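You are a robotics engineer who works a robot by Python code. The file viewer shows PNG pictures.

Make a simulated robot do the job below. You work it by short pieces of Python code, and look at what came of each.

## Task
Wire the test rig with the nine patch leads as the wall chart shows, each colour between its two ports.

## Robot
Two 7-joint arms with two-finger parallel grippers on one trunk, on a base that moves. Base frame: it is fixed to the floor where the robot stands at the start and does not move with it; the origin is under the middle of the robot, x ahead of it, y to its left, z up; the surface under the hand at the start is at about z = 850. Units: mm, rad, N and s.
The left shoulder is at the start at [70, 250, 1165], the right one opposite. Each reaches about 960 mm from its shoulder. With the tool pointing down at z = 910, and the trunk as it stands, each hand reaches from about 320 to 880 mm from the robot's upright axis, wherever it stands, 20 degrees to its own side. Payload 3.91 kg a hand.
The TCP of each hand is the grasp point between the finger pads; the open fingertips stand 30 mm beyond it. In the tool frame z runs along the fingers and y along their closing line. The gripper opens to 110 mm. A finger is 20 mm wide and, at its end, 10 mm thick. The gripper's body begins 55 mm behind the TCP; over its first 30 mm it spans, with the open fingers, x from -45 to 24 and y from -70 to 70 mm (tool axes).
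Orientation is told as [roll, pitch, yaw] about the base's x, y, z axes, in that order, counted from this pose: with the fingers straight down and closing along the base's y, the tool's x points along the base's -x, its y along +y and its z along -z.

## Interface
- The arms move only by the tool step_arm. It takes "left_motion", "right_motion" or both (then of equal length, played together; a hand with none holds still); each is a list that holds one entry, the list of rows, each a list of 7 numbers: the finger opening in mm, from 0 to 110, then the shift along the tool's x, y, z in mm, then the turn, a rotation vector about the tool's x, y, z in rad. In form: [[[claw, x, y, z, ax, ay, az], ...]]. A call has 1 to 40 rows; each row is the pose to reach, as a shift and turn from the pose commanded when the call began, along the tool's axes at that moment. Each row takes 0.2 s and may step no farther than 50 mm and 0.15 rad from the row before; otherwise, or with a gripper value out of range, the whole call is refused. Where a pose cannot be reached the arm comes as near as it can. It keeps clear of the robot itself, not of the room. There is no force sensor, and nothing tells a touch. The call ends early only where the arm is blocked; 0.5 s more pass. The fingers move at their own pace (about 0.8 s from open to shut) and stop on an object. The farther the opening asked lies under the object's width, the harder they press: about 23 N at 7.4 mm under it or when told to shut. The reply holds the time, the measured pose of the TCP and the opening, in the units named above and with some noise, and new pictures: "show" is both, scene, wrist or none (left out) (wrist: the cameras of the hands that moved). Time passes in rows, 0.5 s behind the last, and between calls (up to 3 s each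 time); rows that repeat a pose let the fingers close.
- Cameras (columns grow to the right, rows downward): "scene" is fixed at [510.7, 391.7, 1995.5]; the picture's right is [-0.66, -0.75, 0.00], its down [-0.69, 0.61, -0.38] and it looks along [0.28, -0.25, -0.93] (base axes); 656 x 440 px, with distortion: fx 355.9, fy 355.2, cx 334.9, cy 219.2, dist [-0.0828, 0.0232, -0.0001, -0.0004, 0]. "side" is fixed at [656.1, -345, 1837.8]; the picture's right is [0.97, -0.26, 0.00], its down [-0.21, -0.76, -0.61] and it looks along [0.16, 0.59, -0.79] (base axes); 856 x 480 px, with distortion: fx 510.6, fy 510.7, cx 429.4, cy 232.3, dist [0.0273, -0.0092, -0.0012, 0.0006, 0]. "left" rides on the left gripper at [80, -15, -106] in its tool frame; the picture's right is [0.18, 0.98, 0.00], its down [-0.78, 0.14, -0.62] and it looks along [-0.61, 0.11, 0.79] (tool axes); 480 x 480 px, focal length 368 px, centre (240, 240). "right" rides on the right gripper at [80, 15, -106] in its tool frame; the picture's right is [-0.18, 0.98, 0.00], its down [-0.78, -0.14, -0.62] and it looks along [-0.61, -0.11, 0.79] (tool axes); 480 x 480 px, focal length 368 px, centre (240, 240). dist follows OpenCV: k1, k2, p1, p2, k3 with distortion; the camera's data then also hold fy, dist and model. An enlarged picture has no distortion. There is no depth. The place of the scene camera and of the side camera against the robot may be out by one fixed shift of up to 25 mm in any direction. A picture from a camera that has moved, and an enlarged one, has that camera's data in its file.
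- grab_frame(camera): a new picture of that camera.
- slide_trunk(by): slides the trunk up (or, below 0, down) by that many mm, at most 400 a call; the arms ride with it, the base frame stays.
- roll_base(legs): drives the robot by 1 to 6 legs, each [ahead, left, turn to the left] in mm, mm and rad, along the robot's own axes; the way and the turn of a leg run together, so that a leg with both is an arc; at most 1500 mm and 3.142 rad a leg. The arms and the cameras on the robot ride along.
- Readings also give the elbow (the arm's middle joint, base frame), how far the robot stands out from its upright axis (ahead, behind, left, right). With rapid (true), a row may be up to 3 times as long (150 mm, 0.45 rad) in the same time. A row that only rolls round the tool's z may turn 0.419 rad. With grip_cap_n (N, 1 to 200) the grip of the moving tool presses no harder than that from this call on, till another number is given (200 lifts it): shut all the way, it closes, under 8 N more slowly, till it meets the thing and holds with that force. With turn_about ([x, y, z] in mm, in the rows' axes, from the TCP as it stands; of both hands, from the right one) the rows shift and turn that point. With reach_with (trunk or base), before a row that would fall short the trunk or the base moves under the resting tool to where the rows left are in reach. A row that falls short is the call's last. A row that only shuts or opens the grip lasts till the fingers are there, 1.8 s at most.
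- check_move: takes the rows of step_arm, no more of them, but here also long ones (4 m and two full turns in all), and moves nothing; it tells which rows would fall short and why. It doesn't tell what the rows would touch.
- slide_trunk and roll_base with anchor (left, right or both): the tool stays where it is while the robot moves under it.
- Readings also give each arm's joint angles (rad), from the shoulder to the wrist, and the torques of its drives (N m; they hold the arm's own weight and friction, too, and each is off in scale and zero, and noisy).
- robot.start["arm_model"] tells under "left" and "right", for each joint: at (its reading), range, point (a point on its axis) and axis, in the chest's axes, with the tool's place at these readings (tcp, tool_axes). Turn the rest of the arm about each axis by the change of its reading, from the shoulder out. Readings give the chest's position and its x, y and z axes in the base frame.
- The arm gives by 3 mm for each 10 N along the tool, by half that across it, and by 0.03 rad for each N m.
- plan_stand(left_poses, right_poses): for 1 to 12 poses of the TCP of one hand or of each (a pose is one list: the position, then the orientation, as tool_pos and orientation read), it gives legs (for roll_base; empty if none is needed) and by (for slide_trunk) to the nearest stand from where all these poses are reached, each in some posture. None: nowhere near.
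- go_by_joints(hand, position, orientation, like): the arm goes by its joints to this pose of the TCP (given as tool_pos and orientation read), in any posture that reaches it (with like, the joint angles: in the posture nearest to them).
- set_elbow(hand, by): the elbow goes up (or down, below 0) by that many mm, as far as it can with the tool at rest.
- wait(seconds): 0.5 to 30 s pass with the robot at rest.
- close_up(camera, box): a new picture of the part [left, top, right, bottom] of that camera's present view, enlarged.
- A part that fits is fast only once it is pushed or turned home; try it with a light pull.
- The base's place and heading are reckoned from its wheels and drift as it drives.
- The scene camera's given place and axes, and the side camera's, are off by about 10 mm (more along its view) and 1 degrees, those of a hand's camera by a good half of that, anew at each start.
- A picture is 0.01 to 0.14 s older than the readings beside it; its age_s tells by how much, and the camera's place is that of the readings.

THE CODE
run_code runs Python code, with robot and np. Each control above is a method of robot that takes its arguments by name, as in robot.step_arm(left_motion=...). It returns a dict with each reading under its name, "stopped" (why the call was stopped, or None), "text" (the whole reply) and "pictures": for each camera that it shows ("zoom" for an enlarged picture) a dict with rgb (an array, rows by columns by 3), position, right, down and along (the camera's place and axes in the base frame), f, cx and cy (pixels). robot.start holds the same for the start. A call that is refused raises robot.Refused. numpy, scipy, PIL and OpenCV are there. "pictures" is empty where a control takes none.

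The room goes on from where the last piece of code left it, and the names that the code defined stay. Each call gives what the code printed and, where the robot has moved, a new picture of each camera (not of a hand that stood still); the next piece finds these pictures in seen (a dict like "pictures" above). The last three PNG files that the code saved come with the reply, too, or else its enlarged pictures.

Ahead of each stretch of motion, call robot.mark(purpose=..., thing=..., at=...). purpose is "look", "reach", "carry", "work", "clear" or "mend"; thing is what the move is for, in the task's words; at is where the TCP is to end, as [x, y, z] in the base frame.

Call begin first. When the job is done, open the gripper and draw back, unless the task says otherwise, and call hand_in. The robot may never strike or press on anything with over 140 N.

Request:
begin()

```text
The code runs in /workdir/runs/start0.
clock: 0.0
left_tool_pos: [389.0, 428.8, 1168.9]
left_orientation: [-0.001, 0.001, -0.002]
left_gripper_width: 109.8
left_joint angles: [0.122, 1.958, 0.227, 2.124, 2.084, -1.648, 0.595]
left_joint torques: [10.23, 12.61, 7.08, -2.67, 0.13, 0.01, 0.07]
left_elbow: [67.8, 618.2, 1321.2]
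right_tool_pos: [498.0, -43.7, 1180.0]
right_orientation: [0.0, 0.001, 0.003]
right_gripper_width: 109.8
right_joint angles: [1.785, 0.407, -1.278, 1.785, -1.286, 1.888, -1.688]
right_joint torques: [24.17, -1.5, 8.6, -3.5, 0.05, -0.13, -0.16]
right_elbow: [435.3, -390.8, 1252.7]
trunk travel left (down, up): [-600.0, 340.0]
robot x, y, heading: [1.5, 0.4, -0.002]
stands out: [544.0, 290.0, 706.0, 462.0]
chest position: [4.0, 1.8, 1164.9]
chest axes: [[1.0, 0.0, -0.0031], [0.0, 1.0, -0.0013], [0.0031, 0.0013, 1.0]]
at 0 s; pictures: scene, right, left, side
```

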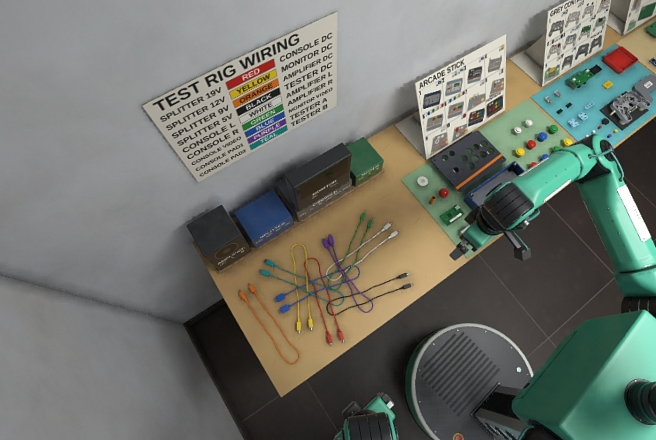

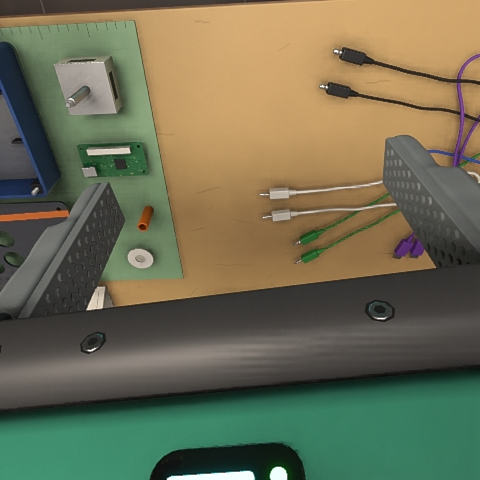

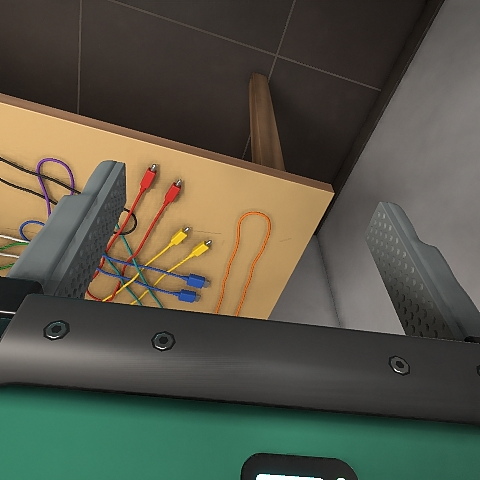

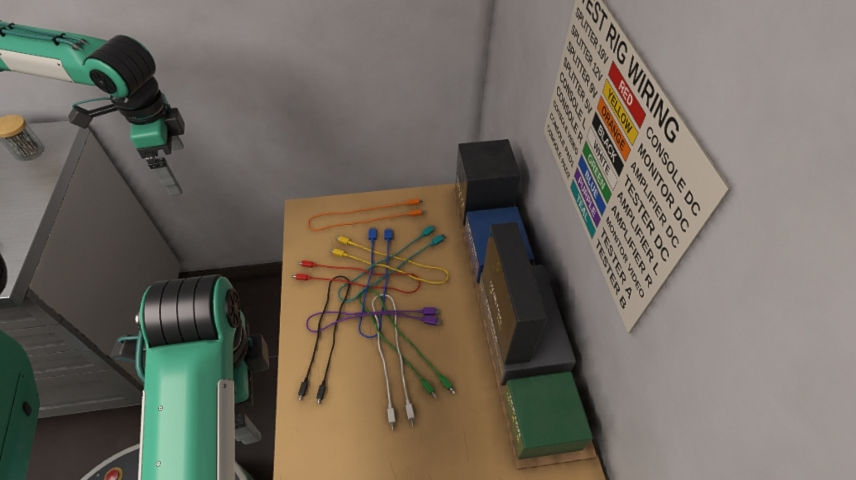

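```python
from PIL import Image
import os, json
def save(p,name):
    Image.fromarray(np.asarray(p['rgb']).astype(np.uint8)).save(name)
for k,v in robot.start.items():
    if k not in('pictures','text'): print(k, v)
for k,v in robot.start['pictures'].items():
    print(k,{a:(b if a!='rgb' else b.shape) for a,b in v.items()})
r=robot.close_up(camera='scene',box=[135,5,355,190]); save(r['pictures']['zoom'],'chart.png')
print({a:(b if a!='rgb' else b.shape) for a,b in r['pictures']['zoom'].items()})
r=robot.close_up(camera='scene',box=[180,130,390,280]); save(r['pictures']['zoom'],'dev.png')
r=robot.close_up(camera='scene',box=[225,200,425,370]); save(r['pictures']['zoom'],'leads.png')
```

```text
stopped None
clock 0.0
left_tool_pos [389.0, 428.8, 1168.9]
left_orientation [-0.001, 0.001, -0.002]
left_gripper_width 109.8
left_joint angles [0.122, 1.958, 0.227, 2.124, 2.084, -1.648, 0.595]
left_joint torques [10.23, 12.61, 7.08, -2.67, 0.13, 0.01, 0.07]
left_elbow [67.8, 618.2, 1321.2]
right_tool_pos [498.0, -43.7, 1180.0]
right_orientation [0.0, 0.001, 0.003]
right_gripper_width 109.8
right_joint angles [1.785, 0.407, -1.278, 1.785, -1.286, 1.888, -1.688]
right_joint torques [24.17, -1.5, 8.6, -3.5, 0.05, -0.13, -0.16]
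right_elbow [435.3, -390.8, 1252.7]
trunk travel left (down, up) [-600.0, 340.0]
robot x, y, heading [1.5, 0.4, -0.002]
stands out [544.0, 290.0, 706.0, 462.0]
chest position [4.0, 1.8, 1164.9]
chest axes [[1.0, 0.0, -0.0031], [0.0, 1.0, -0.0013], [0.0031, 0.0013, 1.0]]
arm_model {'left': {'at': [0.12165, 1.95896, 0.22707, 2.12441, 2.08375, -1.64846, 0.59568], 'range': [[-1.15192, 2.96706], [-0.40143, 2.56563], [-2.56563, 2.56563], [0.03491, 2.51327], [-2.86234, 2.86234], [-2.00713, 2.00713], [-3.00197, 3.00197]], 'point': [[66.4, 172.9, 0.8], [66.4, 248.5, 0.9], [60.8, 359.5, 46.1], [66.4, 616.8, 158.1], [173.2, 565.4, 177.6], [380.8, 424.7, 197.9], [381.1, 424.8, 142.9]], 'axis': [[0.0, -1.0, -0.0013], [0.9922, -0.0002, 0.1244], [0.0471, -0.9251, -0.3768], [0.3356, 0.3699, -0.8663], [-0.8251, 0.5592, -0.0808], [-0.5608, -0.828, -0.0043], [-0.0052, -0.0017, 1.0]], 'slides': [False, False, False, False, False, False, False], 'tcp': [381.8, 425.0, 7.9], 'tool_axes': [[-1.0, -0.0003, -0.0052], [-0.0003, 1.0, 0.0017], [0.0052, 0.0017, -1.0]]}, 'right': {'at': [1.78582, 0.40579, -1.27776, 1.78477, -1.28578, 1.88845, -1.68843], 'range': [[-1.15192, 2.96706], [-0.40143, 2.56563], [-2.56563, 2.56563], [0.03491, 2.51327], [-2.86234, 2.86234], [-2.00713, 2.00713], [-3.00197, 3.00197]], 'point': [[66.4, -175.9, 0.3], [66.4, -251.5, 0.2], [174.1, -298.9, 24.0], [431.4, -392.0, 86.8], [463.1, -284.3, 129.5], [490.6, -47.1, 208.7], [490.8, -47.0, 153.7]], 'axis': [[0.0, -1.0, -0.0013], [0.2164, 0.0013, -0.9763], [0.897, -0.395, 0.1983], [-0.3186, -0.2667, 0.9096], [0.1091, 0.9429, 0.3146], [-0.9932, 0.1164, -0.0045], [0.0048, 0.0018, -1.0]], 'slides': [False, False, False, False, False, False, False], 'tcp': [491.5, -46.7, 18.7], 'tool_axes': [[-1.0, -0.001, -0.0048], [-0.001, 1.0, 0.0018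], [0.0048, 0.0018, -1.0]]}}
scene {'position': array([ 510.7,  391.7, 1995.5]), 'right': array([-0.6626, -0.749 ,  0.    ]), 'down': array([-0.6932,  0.6132, -0.3788]), 'along': array([ 0.2837, -0.251 , -0.9255]), 'f': 355.9, 'cx': 334.9, 'cy': 219.2, 'fy': 355.2, 'dist': array([-0.0828,  0.0232, -0.0001, -0.0004,  0.    ]), 'model': 'radial', 'age_s': 0.039, 'rgb': (440, 656, 3)}
right {'position': array([ 419.4,  -28.6, 1287.3]), 'right': array([ 1.762e-01,  9.844e-01, -3.000e-04]), 'down': array([ 0.7771, -0.139 ,  0.6139]), 'along': array([ 0.6043, -0.1084, -0.7893]), 'f': 367.8, 'cx': 240.0, 'cy': 240.0, 'age_s': 0.038, 'rgb': (480, 480, 3)}
left {'position': array([ 308.2,  414. , 1275.1]), 'right': array([-0.1778,  0.984 , -0.0014]), 'down': array([0.7759, 0.141 , 0.6149]), 'along': array([ 0.6052,  0.1081, -0.7887]), 'f': 367.8, 'cx': 240.0, 'cy': 240.0, 'age_s': 0.031, 'rgb': (480, 480, 3)}
side {'position': array([ 656.1, -345. , 1837.8]), 'right': array([ 0.9652, -0.2616,  0.    ]), 'down': array([-0.2066, -0.7621, -0.6136]), 'along': array([ 0.1605,  0.5922, -0.7896]), 'f': 510.6, 'cx': 429.4, 'cy': 232.3, 'fy': 510.7, 'dist': array([ 0.0273, -0.0092, -0.0012,  0.0006,  0.    ]), 'model': 'radial', 'age_s': 0.027, 'rgb': (480, 856, 3)}
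{'position': array([ 510.7,  391.7, 1995.5]), 'right': array([-0.6626, -0.749 ,  0.    ]), 'down': array([-0.6932,  0.6132, -0.3788]), 'along': array([ 0.2837, -0.251 , -0.9255]), 'f': 804.6, 'cx': 541.8, 'cy': 509.8, 'age_s': 0.039, 'rgb': (444, 656, 3)}
at 0 s; pictures: chart.png, dev.png, leads.png
```

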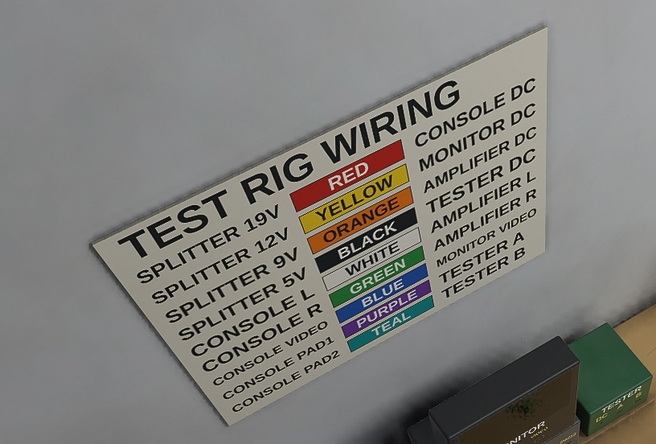

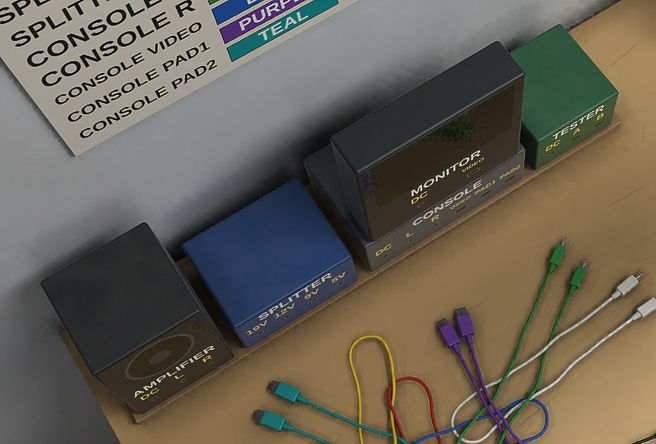

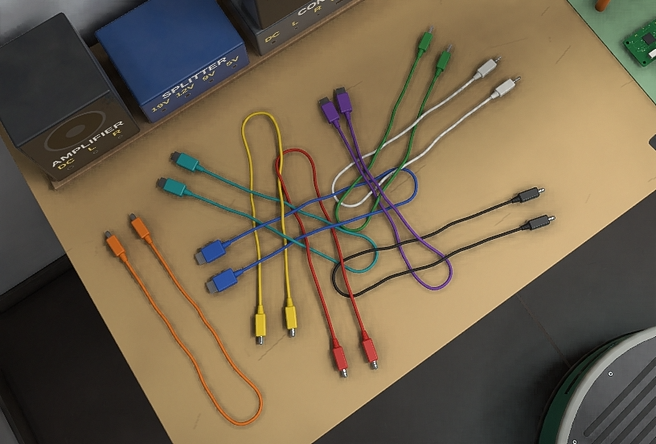

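```python
Z={}
def zoom(cam,box,name):
    r=robot.close_up(camera=cam,box=box); p=r['pictures']['zoom']; save(p,name+'.png'); Z[name]=p; return p
zoom('scene',[195,205,305,279],'s1')
zoom('scene',[280,155,390,229],'s2')
zoom('side',[430,130,610,470],'d1')
```

```text
at 0 s; pictures: s1.png, s2.png, d1.png
```

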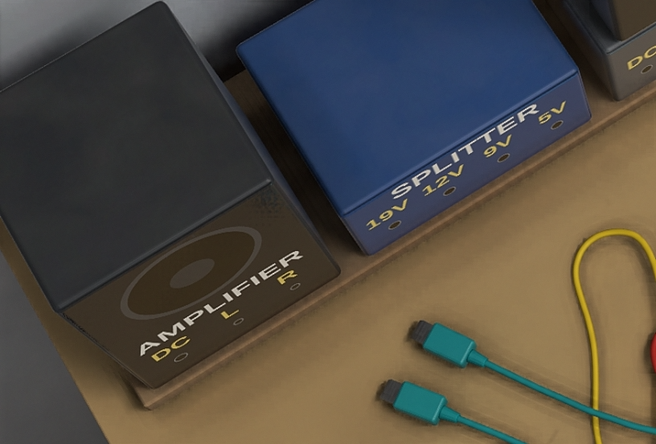

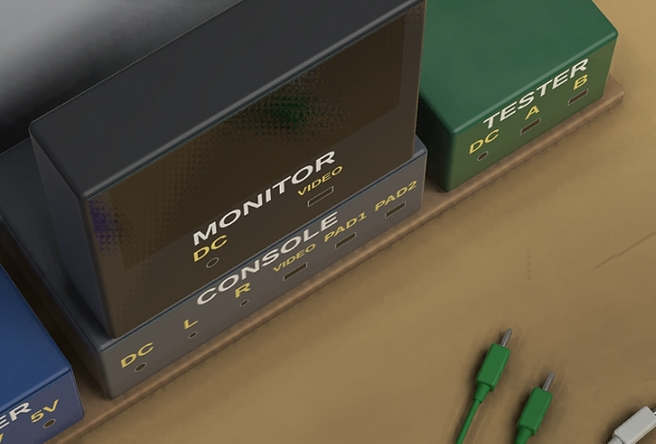

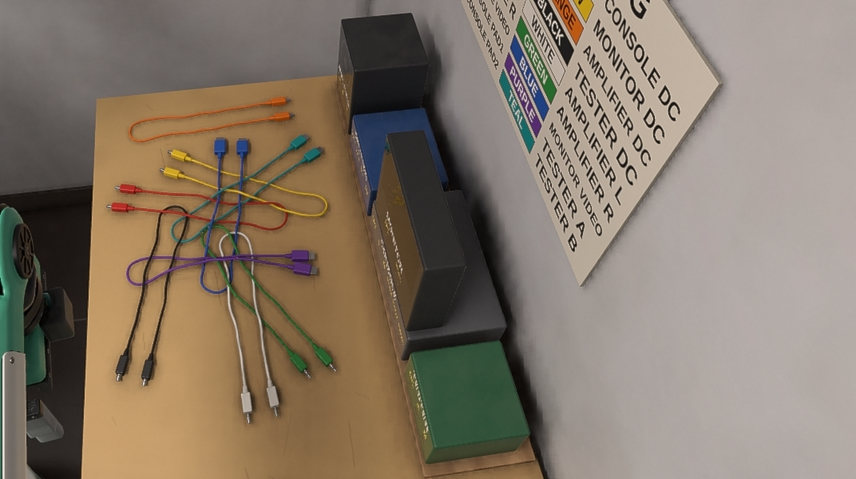

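```python
zoom('side',[280,185,470,310],'l1')
zoom('side',[280,265,470,440],'l2')
zoom('scene',[285,230,395,330],'l3')
```

```text
at 0 s; pictures: l1.png, l2.png, l3.png
```

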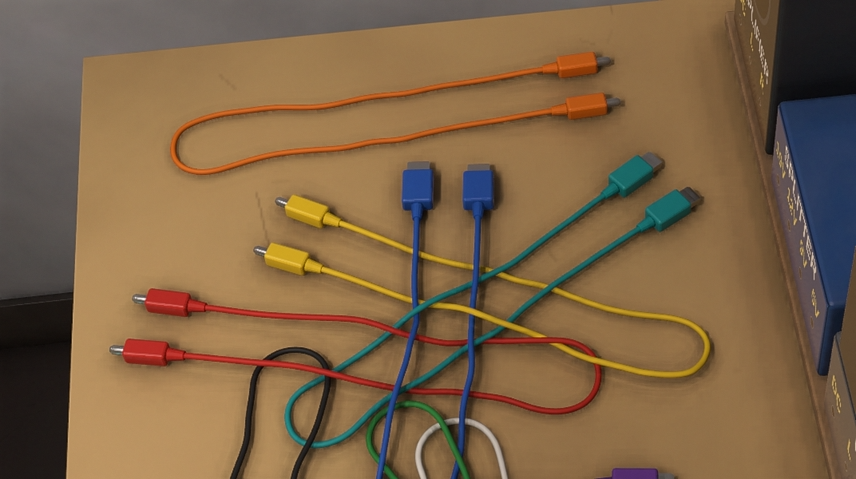

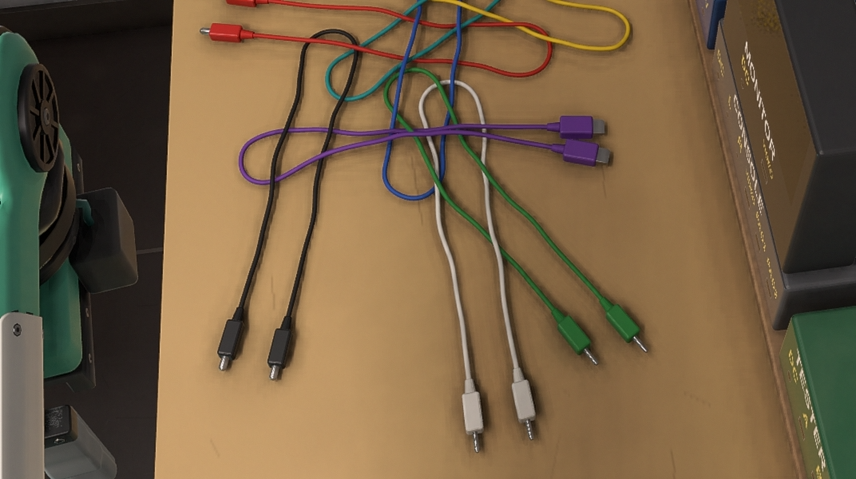

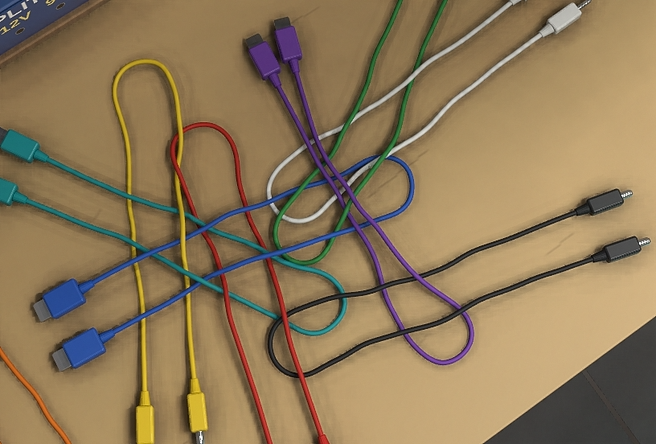

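```python
zoom('right',[240,20,440,280],'r1')
zoom('left',[110,140,290,320],'lf1')
zoom('side',[60,20,260,220],'grip1')
for n in ['r1','lf1','l1','l2','s1','s2','l3']:
    print(n,{a:(b if a!='rgb' else b.shape) for a,b in Z[n].items()})
```

```text
r1 {'position': array([ 419.4,  -28.6, 1287.3]), 'right': array([ 1.762e-01,  9.844e-01, -3.000e-04]), 'down': array([ 0.7771, -0.139 ,  0.6139]), 'along': array([ 0.6043, -0.1084, -0.7893]), 'f': 679.1, 'cx': 55.4, 'cy': 406.2, 'age_s': 0.038, 'rgb': (480, 480, 3)}
lf1 {'position': array([ 308.2,  414. , 1275.1]), 'right': array([-0.1778,  0.984 , -0.0014]), 'down': array([0.7759, 0.141 , 0.6149]), 'along': array([ 0.6052,  0.1081, -0.7887]), 'f': 980.9, 'cx': 346.7, 'cy': 266.7, 'age_s': 0.031, 'rgb': (480, 480, 3)}
l1 {'position': array([ 656.1, -345. , 1837.8]), 'right': array([ 0.9652, -0.2616,  0.    ]), 'down': array([-0.2066, -0.7621, -0.6136]), 'along': array([ 0.1605,  0.5922, -0.7896]), 'f': 1958.4, 'cx': 636.0, 'cy': 181.0, 'age_s': 0.027, 'rgb': (479, 856, 3)}
l2 {'position': array([ 656.1, -345. , 1837.8]), 'right': array([ 0.9652, -0.2616,  0.    ]), 'down': array([-0.2066, -0.7621, -0.6136]), 'along': array([ 0.1605,  0.5922, -0.7896]), 'f': 1403.1, 'cx': 577.0, 'cy': -90.0, 'age_s': 0.027, 'rgb': (479, 856, 3)}
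s1 {'position': array([ 510.7,  391.7, 1995.5]), 'right': array([-0.6626, -0.749 ,  0.    ]), 'down': array([-0.6932,  0.6132, -0.3788]), 'along': array([ 0.2837, -0.251 , -0.9255]), 'f': 2083.5, 'cx': 830.8, 'cy': 85.9, 'age_s': 0.039, 'rgb': (444, 656, 3)}
s2 {'position': array([ 510.7,  391.7, 1995.5]), 'right': array([-0.6626, -0.749 ,  0.    ]), 'down': array([-0.6932,  0.6132, -0.3788]), 'along': array([ 0.2837, -0.251 , -0.9255]), 'f': 2112.1, 'cx': 327.1, 'cy': 384.3, 'age_s': 0.039, 'rgb': (444, 656, 3)}
l3 {'position': array([ 510.7,  391.7, 1995.5]), 'right': array([-0.6626, -0.749 ,  0.    ]), 'down': array([-0.6932,  0.6132, -0.3788]), 'along': array([ 0.2837, -0.251 , -0.9255]), 'f': 1557.8, 'cx': 305.2, 'cy': -47.6, 'age_s': 0.039, 'rgb': (444, 656, 3)}
at 0 s; pictures: r1.png, lf1.png, grip1.png
```

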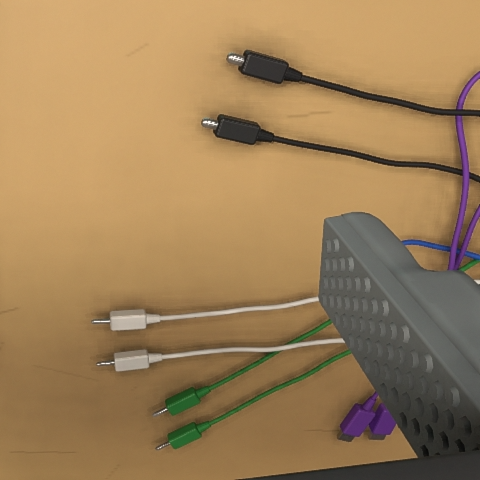

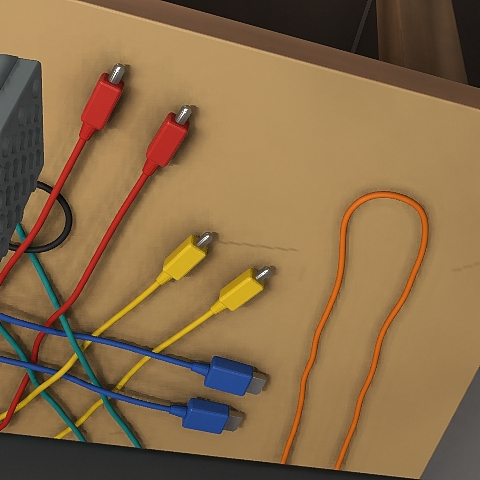

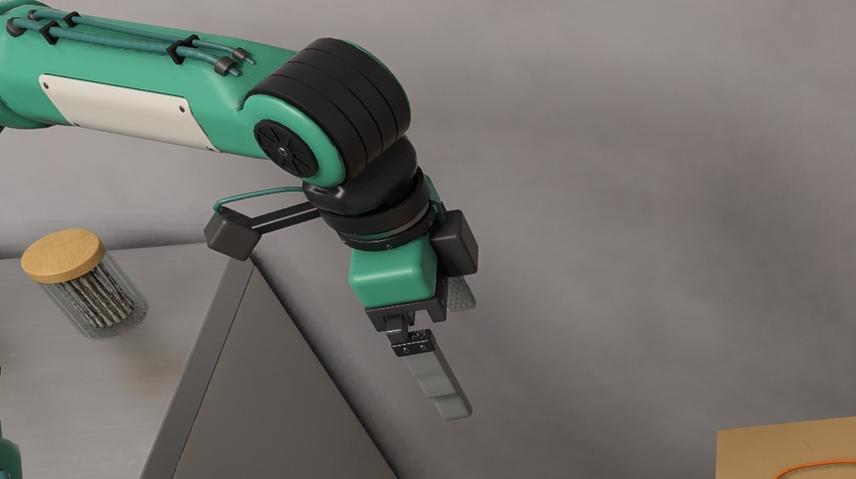

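```python
import cv2
from scipy.spatial.transform import Rotation as Rot
from scipy.optimize import least_squares
np.set_printoptions(precision=1,suppress=True,linewidth=150)
def ray(p,u,v):
    d=np.array(p['right'])*(u-p['cx'])/p['f']+np.array(p['down'])*(v-p['cy'])/p.get('fy',p['f'])+np.array(p['along'])
    return np.array(p['position'],float), d/np.linalg.norm(d)
def onz(p,u,v,z):
    o,d=ray(p,u,v); return o+d*(z-o[2])/d[2]
def tri(obs):
    A=np.zeros((3,3));b=np.zeros(3);rs=[ray(*o) for o in obs]
    for o,d in rs:
        M=np.eye(3)-np.outer(d,d);A+=M;b+=M@o
    X=np.linalg.solve(A,b)
    return X,[np.linalg.norm(np.cross(X-o,d)) for o,d in rs]
def proj(p,X):
    q=np.array(X)-p['position']
    return np.array([p['cx']+p['f']*(q@p['right'])/(q@p['along']),p['cy']+p['f']*(q@p['down'])/(q@p['along'])])
zoom('scene',[225,200,425,370],'leads')
zoom('scene',[180,130,390,280],'dev')
zoom('side',[430,130,610,470],'d1')
pts={
'or1':[('leads',115,244),('l1',576,65)],
'or2':[('leads',139,228),('l1',586,105)],
'te1':[('leads',173,187),('l1',632,174)],
'te2':[('leads',186,162),('l1',669,209)],
'bl1':[('leads',224,280),('l1',418,188),('lf1',229,375)],
'bl2':[('leads',213,251),('l1',479,189),('lf1',207,415)],
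'ye1':[('leads',260,324),('l1',306,211),('lf1',241,289)],
'ye2':[('leads',291,316),('l1',286,258),('lf1',185,257)],
're1':[('leads',340,358),('l1',168,301),('lf1',168,140)],
're2':[('leads',370,351),('l1',145,352),('lf1',102,101)],
'pu1':[('leads',330,112),('l2',577,126)],
'pu2':[('leads',344,103),('l2',581,153),('r1',357,419)],
'gr1':[('leads',425,41),('l2',623,321),('r1',184,435)],
'gr2':[('leads',443,61),('l2',574,334),('r1',183,401)],
'wh1':[('leads',486,68),('l2',524,399),('r1',131,360)],
'wh2':[('leads',504,88),('l2',472,412),('r1',128,320)],
'bk1':[('leads',527,195),('l2',278,346),('r1',237,129)],
'bk2':[('leads',538,222),('l2',231,337),('r1',265,66)],
}
for k,v in pts.items():
    X,e=tri([(Z[n],u,w) for n,u,w in v[:2]])
    print(k,X,np.array(e),[onz(Z[n],u,w,857) for n,u,w in v])
```

```text
or1 [845.  475.9 883.1] [7.4 7.4] [array([860.7, 479.2, 857. ]), array([842.5, 495.3, 857. ])]
or2 [842.6 442.7 881.1] [6.8 6.8] [array([857. , 444.9, 857. ]), array([840.4, 459.9, 857. ])]
te1 [856.1 380.7 881.4] [6.5 6.5] [array([870.5, 381.3, 857. ]), array([854.5, 396.7, 857. ])]
te2 [871.  349.  880.6] [6.5 6.5] [array([885.6, 348.9, 857. ]), array([869.6, 363.7, 857. ])]
bl1 [725.2 403.5 882.2] [6.1 6.1] [array([736.3, 404.8, 857. ]), array([720.9, 421.3, 857. ]), array([721.4, 417.2, 857. ])]
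bl2 [761.1 392.2 883.2] [5.9 5.9] [array([773. , 393.1, 857. ]), array([758. , 410.4, 857. ]), array([757.7, 407.6, 857. ])]
ye1 [656.4 403.  883.4] [6.9 6.9] [array([666.9, 404.6, 857. ]), array([649.6, 421.7, 857. ]), array([654.7, 416.8, 857. ])]
ye2 [639.1 369.9 885. ] [6.8 6.8] [array([649.2, 370.6, 857. ]), array([631.8, 389. , 857. ]), array([638. , 384.8, 857. ])]
re1 [566.4 357.6 883.8] [5.9 5.9] [array([573.7, 358. , 857. ]), array([557.9, 375.9, 857. ]), array([567.1, 370.9, 857. ])]
re2 [549.1 326.2 882.4] [6. 6.] [array([556., 326., 857.]), array([540.3, 342.7, 857. ]), array([551.2, 338.5, 857. ])]
pu1 [801.1 169.9 882.3] [5.9 5.9] [array([813.8, 165.5, 857. ]), array([798.9, 181.8, 857. ])]
pu2 [798.5 147.8 880.2] [6.2 6.2] [array([811. , 143.5, 857. ]), array([795.7, 158. , 857. ]), array([805.1, 151.8, 857. ])]
gr1 [791.7  11.  884.1] [6.1 6.1] [array([804.9,   2.4, 857. ]), array([789.3,  19.6, 857. ]), array([797.4,  12.1, 857. ])]
gr2 [756.1  11.9 881.5] [5.9 5.9] [array([767.5,   4.2, 857. ]), array([752.7,  19.6, 857. ]), array([761.6,  13.5, 857. ])]
wh1 [711.4 -23.4 882.5] [5.8 5.8] [array([721.9, -32.1, 857. ]), array([707. , -16.1, 857. ]), array([715.1, -23.1, 857. ])]
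wh2 [675.8 -22.1 881. ] [6.3 6.3] [array([685.7, -29.9, 857. ]), array([670. , -15.4, 857. ]), array([679.6, -21.4, 857. ])]
bk1 [556.3  56.9 882.9] [6.9 6.9] [array([564.2,  50.6, 857. ]), array([546.7,  66.4, 857. ]), array([557.7,  58.9, 857. ])]
bk2 [524.7  71.3 883.7] [5.9 5.9] [array([530.9,  64.9, 857. ]), array([515.1,  81.7, 857. ]), array([525.1,  75.4, 857. ])]
at 0 s; pictures: leads.png, dev.png, d1.png
```

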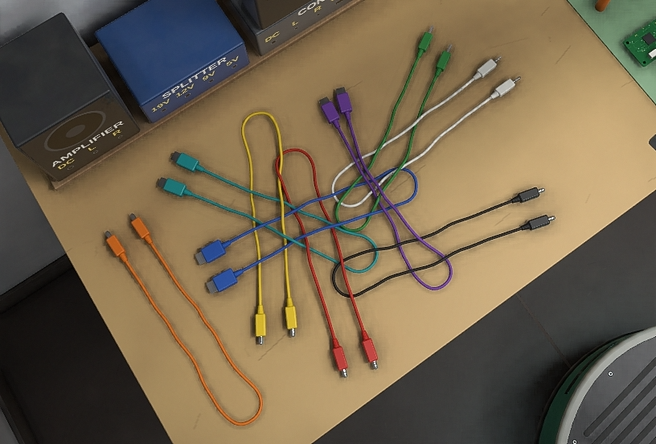

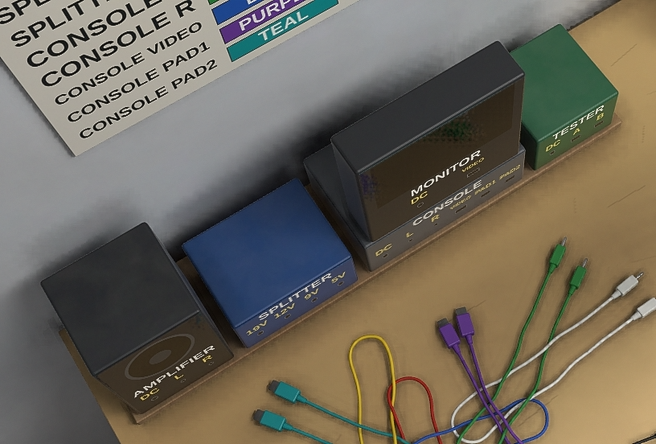

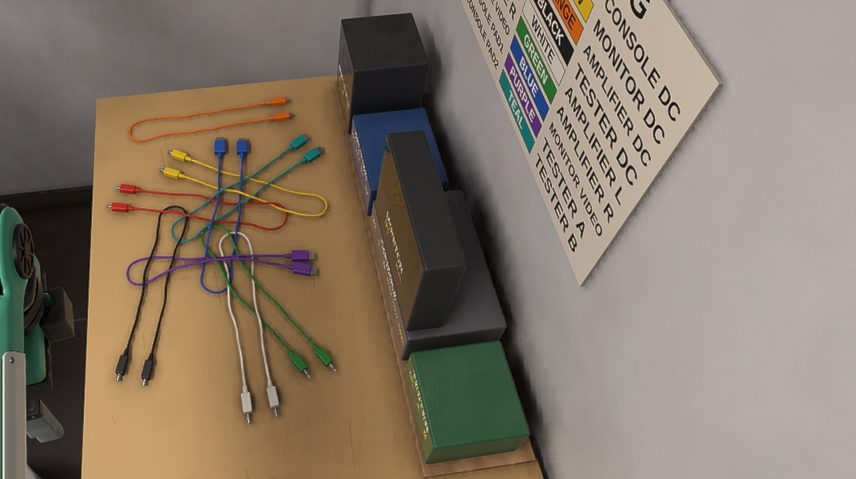

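```python
np.set_printoptions(precision=2,suppress=True,linewidth=150)
for n in ['scene','side','left','right']: Z[n]=robot.start['pictures'][n]
camof={'leads':'scene','dev':'scene','s1':'scene','s2':'scene','l3':'scene','l1':'side','l2':'side','d1':'side','grip1':'side','r1':'right','lf1':'left'}
names=['scene','side','left','right']
def corr(p,c):
    # c: 3 shift (base), 3 rotvec(base)
    R=Rot.from_rotvec(c[3:]).as_matrix()
    q=dict(p); q['position']=np.array(p['position'])+c[:3]
    for a in('right','down','along'): q[a]=R@np.array(p[a])
    return q
keys=list(pts)
def res(x):
    C={n:x[6*i:6*i+6].copy() for i,n in enumerate(names)}
    sh=x[24:27]; zt=x[27]; P=x[28:].reshape(-1,2)
    r=[]
    for n in names:
        s=(7,0.012) if n in('scene','side') else (4,0.007)
        r+=list(C[n][:3]/s[0])+list(C[n][3:]/s[1])
    r+=list(sh/12)+[(zt-857)/5]
    C['scene'][:3]+=sh;C['side'][:3]+=sh
    for k,xy in zip(keys,P):
        for n,u,v in pts[k]:
            r+=list((proj(corr(Z[n],C[camof[n]]),[xy[0],xy[1],zt])-[u,v])/1.0)
    return np.array(r)
x0=np.r_[np.zeros(27),857,np.array([onz(Z[pts[k][0][0]],*pts[k][0][1:],857)[:2] for k in keys]).ravel()]
s=least_squares(res,x0)
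x=s.x;print(np.sqrt(np.mean(s.fun[28:]**2)));
CC={n:x[6*i:6*i+6].copy() for i,n in enumerate(names)}
CC['scene'][:3]+=x[24:27];CC['side'][:3]+=x[24:27]
for n in names: print(n,CC[n][:3],np.degrees(CC[n][3:]))
print(x[27])
for k,xy in zip(keys,x[28:].reshape(-1,2)): print(k,xy)
def ZC(n): return corr(Z[n],CC[camof[n]])
# device corners
for nm,o in {'amp top front L':[('s1',60,312),('d1',338,19)],'amp top front R':[('s1',274,181),('d1',354,63)],
 'spl top front L':[('s1',343,217),('d1',354,116)],'mon top front L':[('s2',83,197),('d1',388,134)],'mon top front R':[('dev',523,75),('d1',425,271)],
 'tes top front L':[('s2',455,137),('d1',409,352)],'tes top front R':[('s2',618,35),('d1',434,446)],'con top R':[('s2',426,150),('d1',405,345)],
 'table corner':[('leads',175,447),('l1',84,57)]}.items():
    X,e=tri([(ZC(n),u,w) for n,u,w in o]);print(nm,X,np.array(e))
for u,v in [(84,57),(67,470),(700,2)]: print(onz(ZC('l1'),u,v,850))
print(onz(ZC('l2'),155,470,850))
print('board',onz(ZC('s1'),148,410,850),onz(ZC('s2'),622,103,850))
```

```text
0.4293334157198968
scene [  1.13   6.19 -10.48] [0.05 0.15 0.07]
side [  1.     0.29 -12.02] [-0.05 -0.67 -0.05]
left [-4.38 -1.94  5.39] [ 0.06 -0.59 -0.55]
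right [ 4.28  1.64 -3.8 ] [-0.05 -0.11  0.18]
856.1817304567923
or1 [854.25 486.26]
or2 [851.81 451.56]
te1 [865.65 388.92]
te2 [880.67 356.5 ]
bl1 [732.82 411.95]
bl2 [769.73 401.43]
ye1 [663.02 412.  ]
ye2 [645.48 379.3 ]
re1 [572.18 365.97]
re2 [555.09 333.18]
pu1 [810.13 175.66]
pu2 [807.15 152.88]
gr1 [800.62  14.7 ]
gr2 [764.4   15.34]
wh1 [718.88 -20.6 ]
wh2 [682.86 -19.47]
bk1 [561.47  60.29]
bk2 [529.36  75.95]
amp top front L [ 958.44  491.18 1024.74] [0.89 0.89]
amp top front R [ 944.25  376.61 1036.67] [3.32 3.32]
spl top front L [947.94 358.53 933.25] [1.24 1.24]
mon top front L [ 925.73  183.65 1104.97] [0.27 0.27]
mon top front R [ 902.18  -10.43 1101.04] [0.5 0.5]
tes top front L [895.22 -37.91 937.05] [0.22 0.22]
tes top front R [ 882.95 -153.61  936.27] [0.33 0.33]
con top R [899.53 -23.75 928.01] [3.74 3.74]
table corner [582.72 553.13 894.59] [37.99 37.99]
[541.73 580.69 850.  ]
[502.78 269.19 850.  ]
[950.74 525.58 850.  ]
[469.2   -0.39 850.  ]
board [961.54 503.03 850.  ] [ 876.95 -167.    850.  ]
at 0 s; pictures: none, as the robot has not moved
```

```python
th=-np.arctan(0.1269)
N=np.array([np.cos(th),np.sin(th),0]); Tt=np.array([-np.sin(th),np.cos(th),0]); P0=np.array([925.7,183.6,850])
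def onpl(p,u,v,P0=P0,N=N):
    o,d=ray(p,u,v); return o+d*((P0-o)@N)/(d@N)
pp={'amp_DC':('s1',181,357),'amp_L':('s1',238,321),'amp_R':('s1',295,286),'sp19':('s1',394,225),'sp12':('s1',449,191),'sp9':('s1',503,157),'sp5':('s1',557,124),
'con_DC':('s2',140,367),'con_L':('s2',192,335),'con_R':('s2',244,302),'con_V':('s2',295,271),'con_P1':('s2',345,240),'con_P2':('s2',395,210),
'mon_DC':('s2',212,262),'mon_V':('s2',320,196),'tes_DC':('s2',482,156),'tes_A':('s2',530,126),'tes_B':('s2',577,97)}
for k,(n,u,v) in pp.items():
    X=onpl(ZC(n),u,v); print(k,X,round((X-P0)@Tt,1))
print('amp bottom',onpl(ZC('s1'),157,388),'spl',onpl(ZC('s1'),368,254),onpl(ZC('s1'),590,118),'con',onpl(ZC('s2'),113,398),'tes',onpl(ZC('s2'),447,191))
print('amp top',onpl(ZC('s1'),60,312),onpl(ZC('s1'),274,181))
camof['side']='side';camof['scene']='scene';camof['left']='left'
print('wall/floor corner',onz(ZC('scene'),185,323,0),onz(ZC('scene'),250,438,0), onz(ZC('side'),182,272,0),onz(ZC('side'),280,262,0))
print('counter',onz(ZC('side'),92,125,900),onz(ZC('side'),25,300,900),onz(ZC('side'),182,272,0),onz(ZC('side'),130,400,0),onz(ZC('side'),0,420,0))
print('leg',onz(ZC('left'),275,170,0),onz(ZC('left'),258,75,820))
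print('base',[onz(ZC('scene'),u,v,250) for u,v in[(410,380),(470,324),(535,370)]])
zoom('side',[0,240,320,480],'floor1'); zoom('scene',[330,230,656,440],'floor2')
```

```text
amp_DC [962.06 470.15 880.12] 288.8
amp_L [957.62 435.14 881.44] 253.6
amp_R [953.17 400.07 881.5 ] 218.2
sp19 [945.29 338.01 881.87] 155.6
sp12 [940.84 302.9  882.23] 120.3
sp9 [936.39 267.86 883.38] 84.9
sp5 [931.92 232.62 883.25] 49.4
con_DC [924.39 173.28 883.86] -10.4
con_L [919.99 138.63 884.02] -45.3
con_R [915.53 103.49 885.5 ] -80.7
con_V [911.12  68.71 885.16] -115.8
con_P1 [906.74  34.19 885.64] -150.6
con_P2 [902.3   -0.79 884.78] -185.9
mon_DC [917.73 120.79 959.19] -63.3
mon_V [908.91  51.31 959.88] -133.4
tes_DC [894.46 -62.58 885.69] -248.2
tes_A [890.07 -97.18 886.49] -283.0
tes_B [ 885.71 -131.49  886.76] -317.6
amp bottom [964.77 491.45 859.4 ] spl [947.88 358.36 864.93] [929.45 213.18 864.31] con [926.91 193.16 864.84] tes [897.48 -38.76 867.18]
amp top [ 964.89  492.44 1013.01] [ 950.1   375.9  1015.69]
wall/floor corner [1195.79  867.1    -0.  ] [531.42 923.02   0.  ] [ -21.35 1085.52    0.  ] [ 384.27 1031.95    0.  ]
counter [ 66.5  940.08 900.  ] [  3.61 390.72 900.  ] [ -21.35 1085.52    0.  ] [-187.4   561.61    0.  ] [-617.06  603.6     0.  ]
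leg [945.51 655.81   0.  ] [416.67 451.79 820.  ]
base [array([238.86, 191.2 , 250.  ]), array([ 219.88, -193.72,  250.  ]), array([-103.98, -259.31,  250.  ])]
at 0 s; pictures: floor1.png, floor2.png
```

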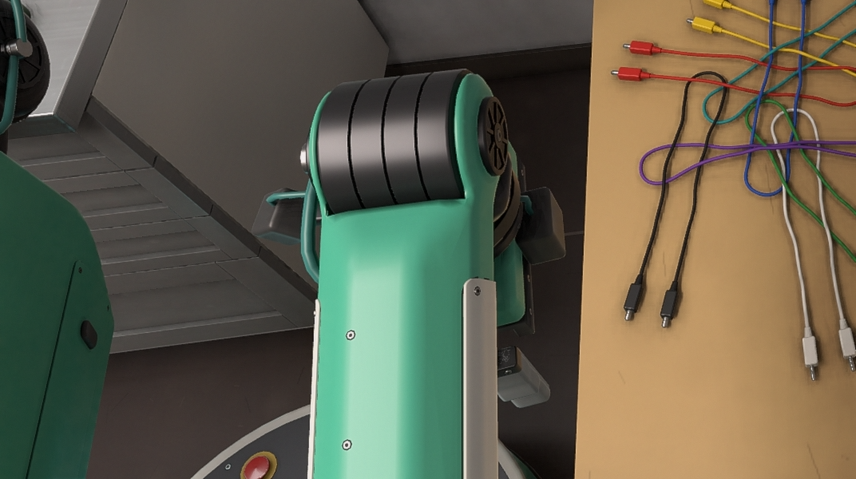

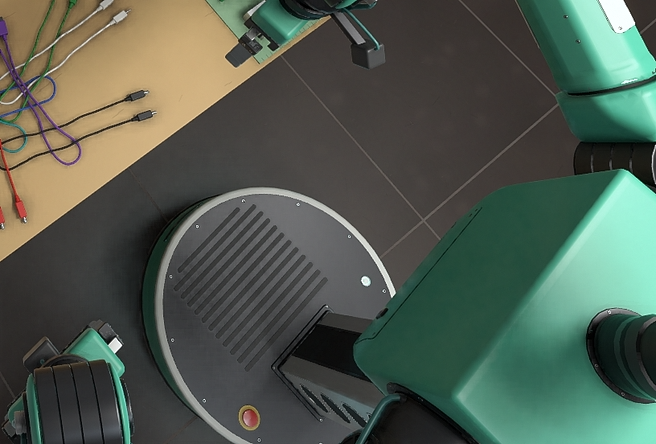

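```python
def up(p,name,k=1.5):
    im=Image.fromarray(np.asarray(p['rgb']).astype(np.uint8)); im=im.resize((int(im.width*k),int(im.height*k)),Image.LANCZOS); im.save(name+'.png')
up(zoom('side',[335,240,435,296],'c1'),'c1')
up(zoom('side',[325,285,425,341],'c2'),'c2')
up(zoom('scene',[290,245,380,312],'c3'),'c3',2)
```

```text
at 0 s; pictures: c1.png, c2.png, c3.png
```

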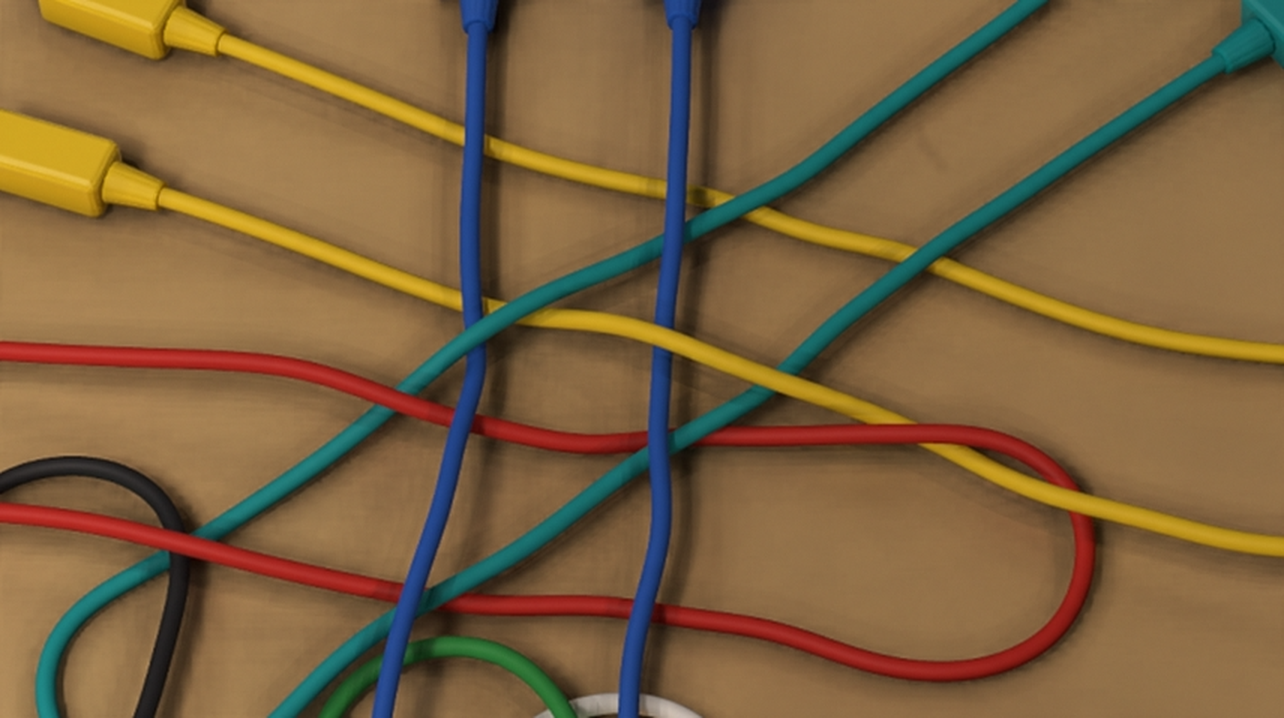

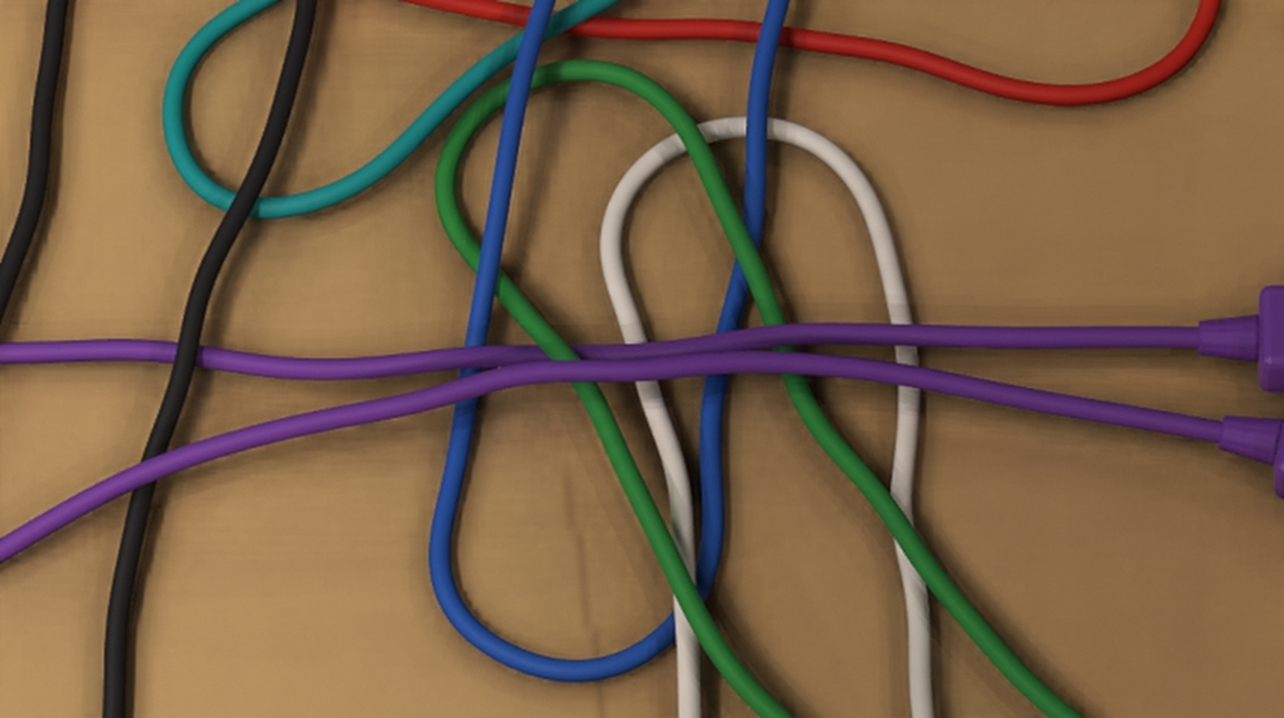

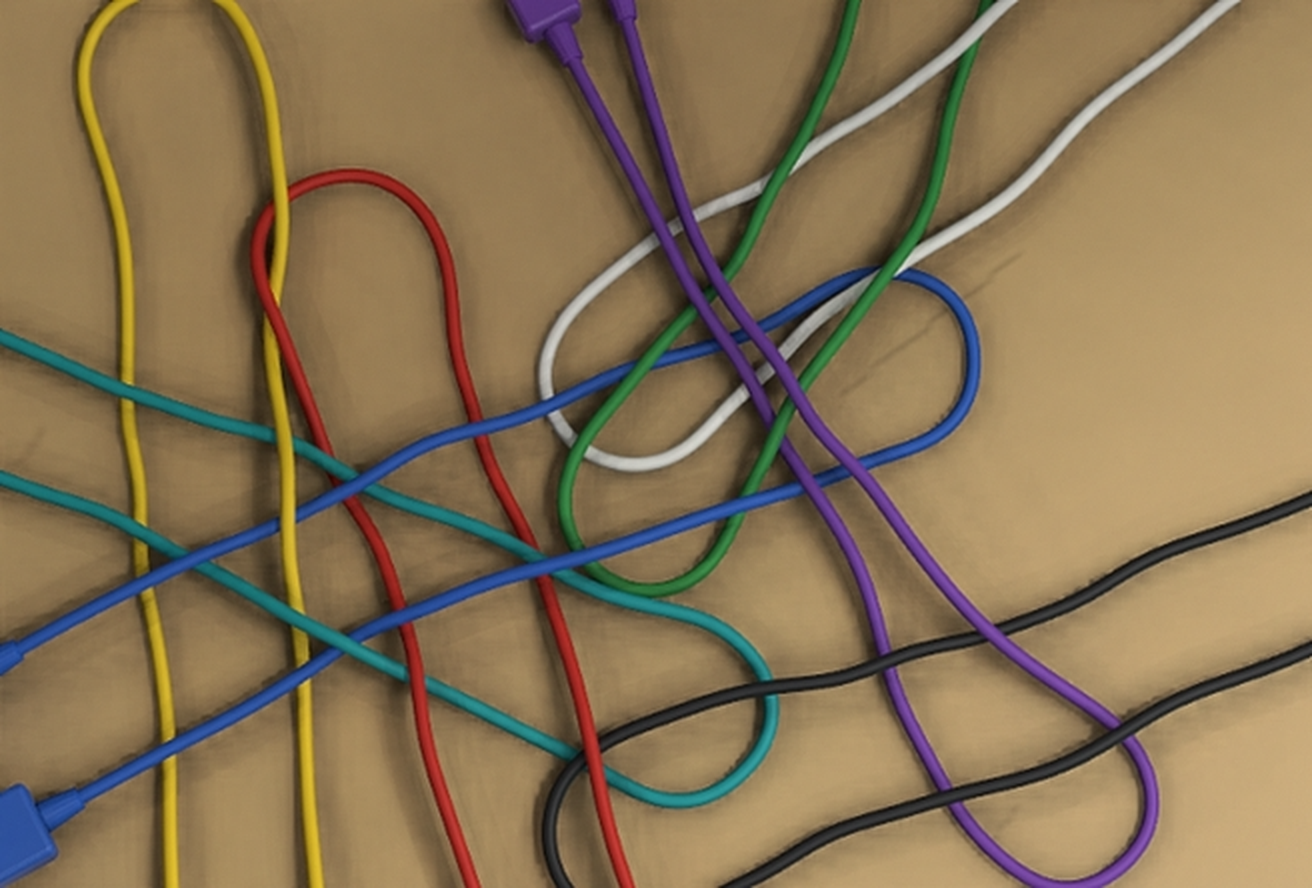

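```python
for i in range(4):
    r=robot.grab_frame(camera='left')
    print({k:v for k,v in r.items() if k not in('pictures','text')} if i==0 else '', r['pictures']['left']['position'],np.array(r['pictures']['left']['along'])*1000)
print(r['text'])
up(zoom('side',[395,185,465,255],'p1'),'p1')
up(zoom('side',[400,295,470,335],'p2'),'p2')
up(zoom('left',[160,215,240,310],'p3'),'p3',2)
```

```text
{'stopped': None, 'taken': ''} [ 308.2  414.  1275.1] [ 605.2  108.1 -788.7]
 [ 308.2  414.  1275.1] [ 605.2  108.1 -788.7]
 [ 308.2  414.  1275.1] [ 605.2  108.1 -788.7]
 [ 308.2  414.  1275.1] [ 605.2  108.1 -788.7]
taken
at 0 s; pictures: p1.png, p2.png, p3.png
```

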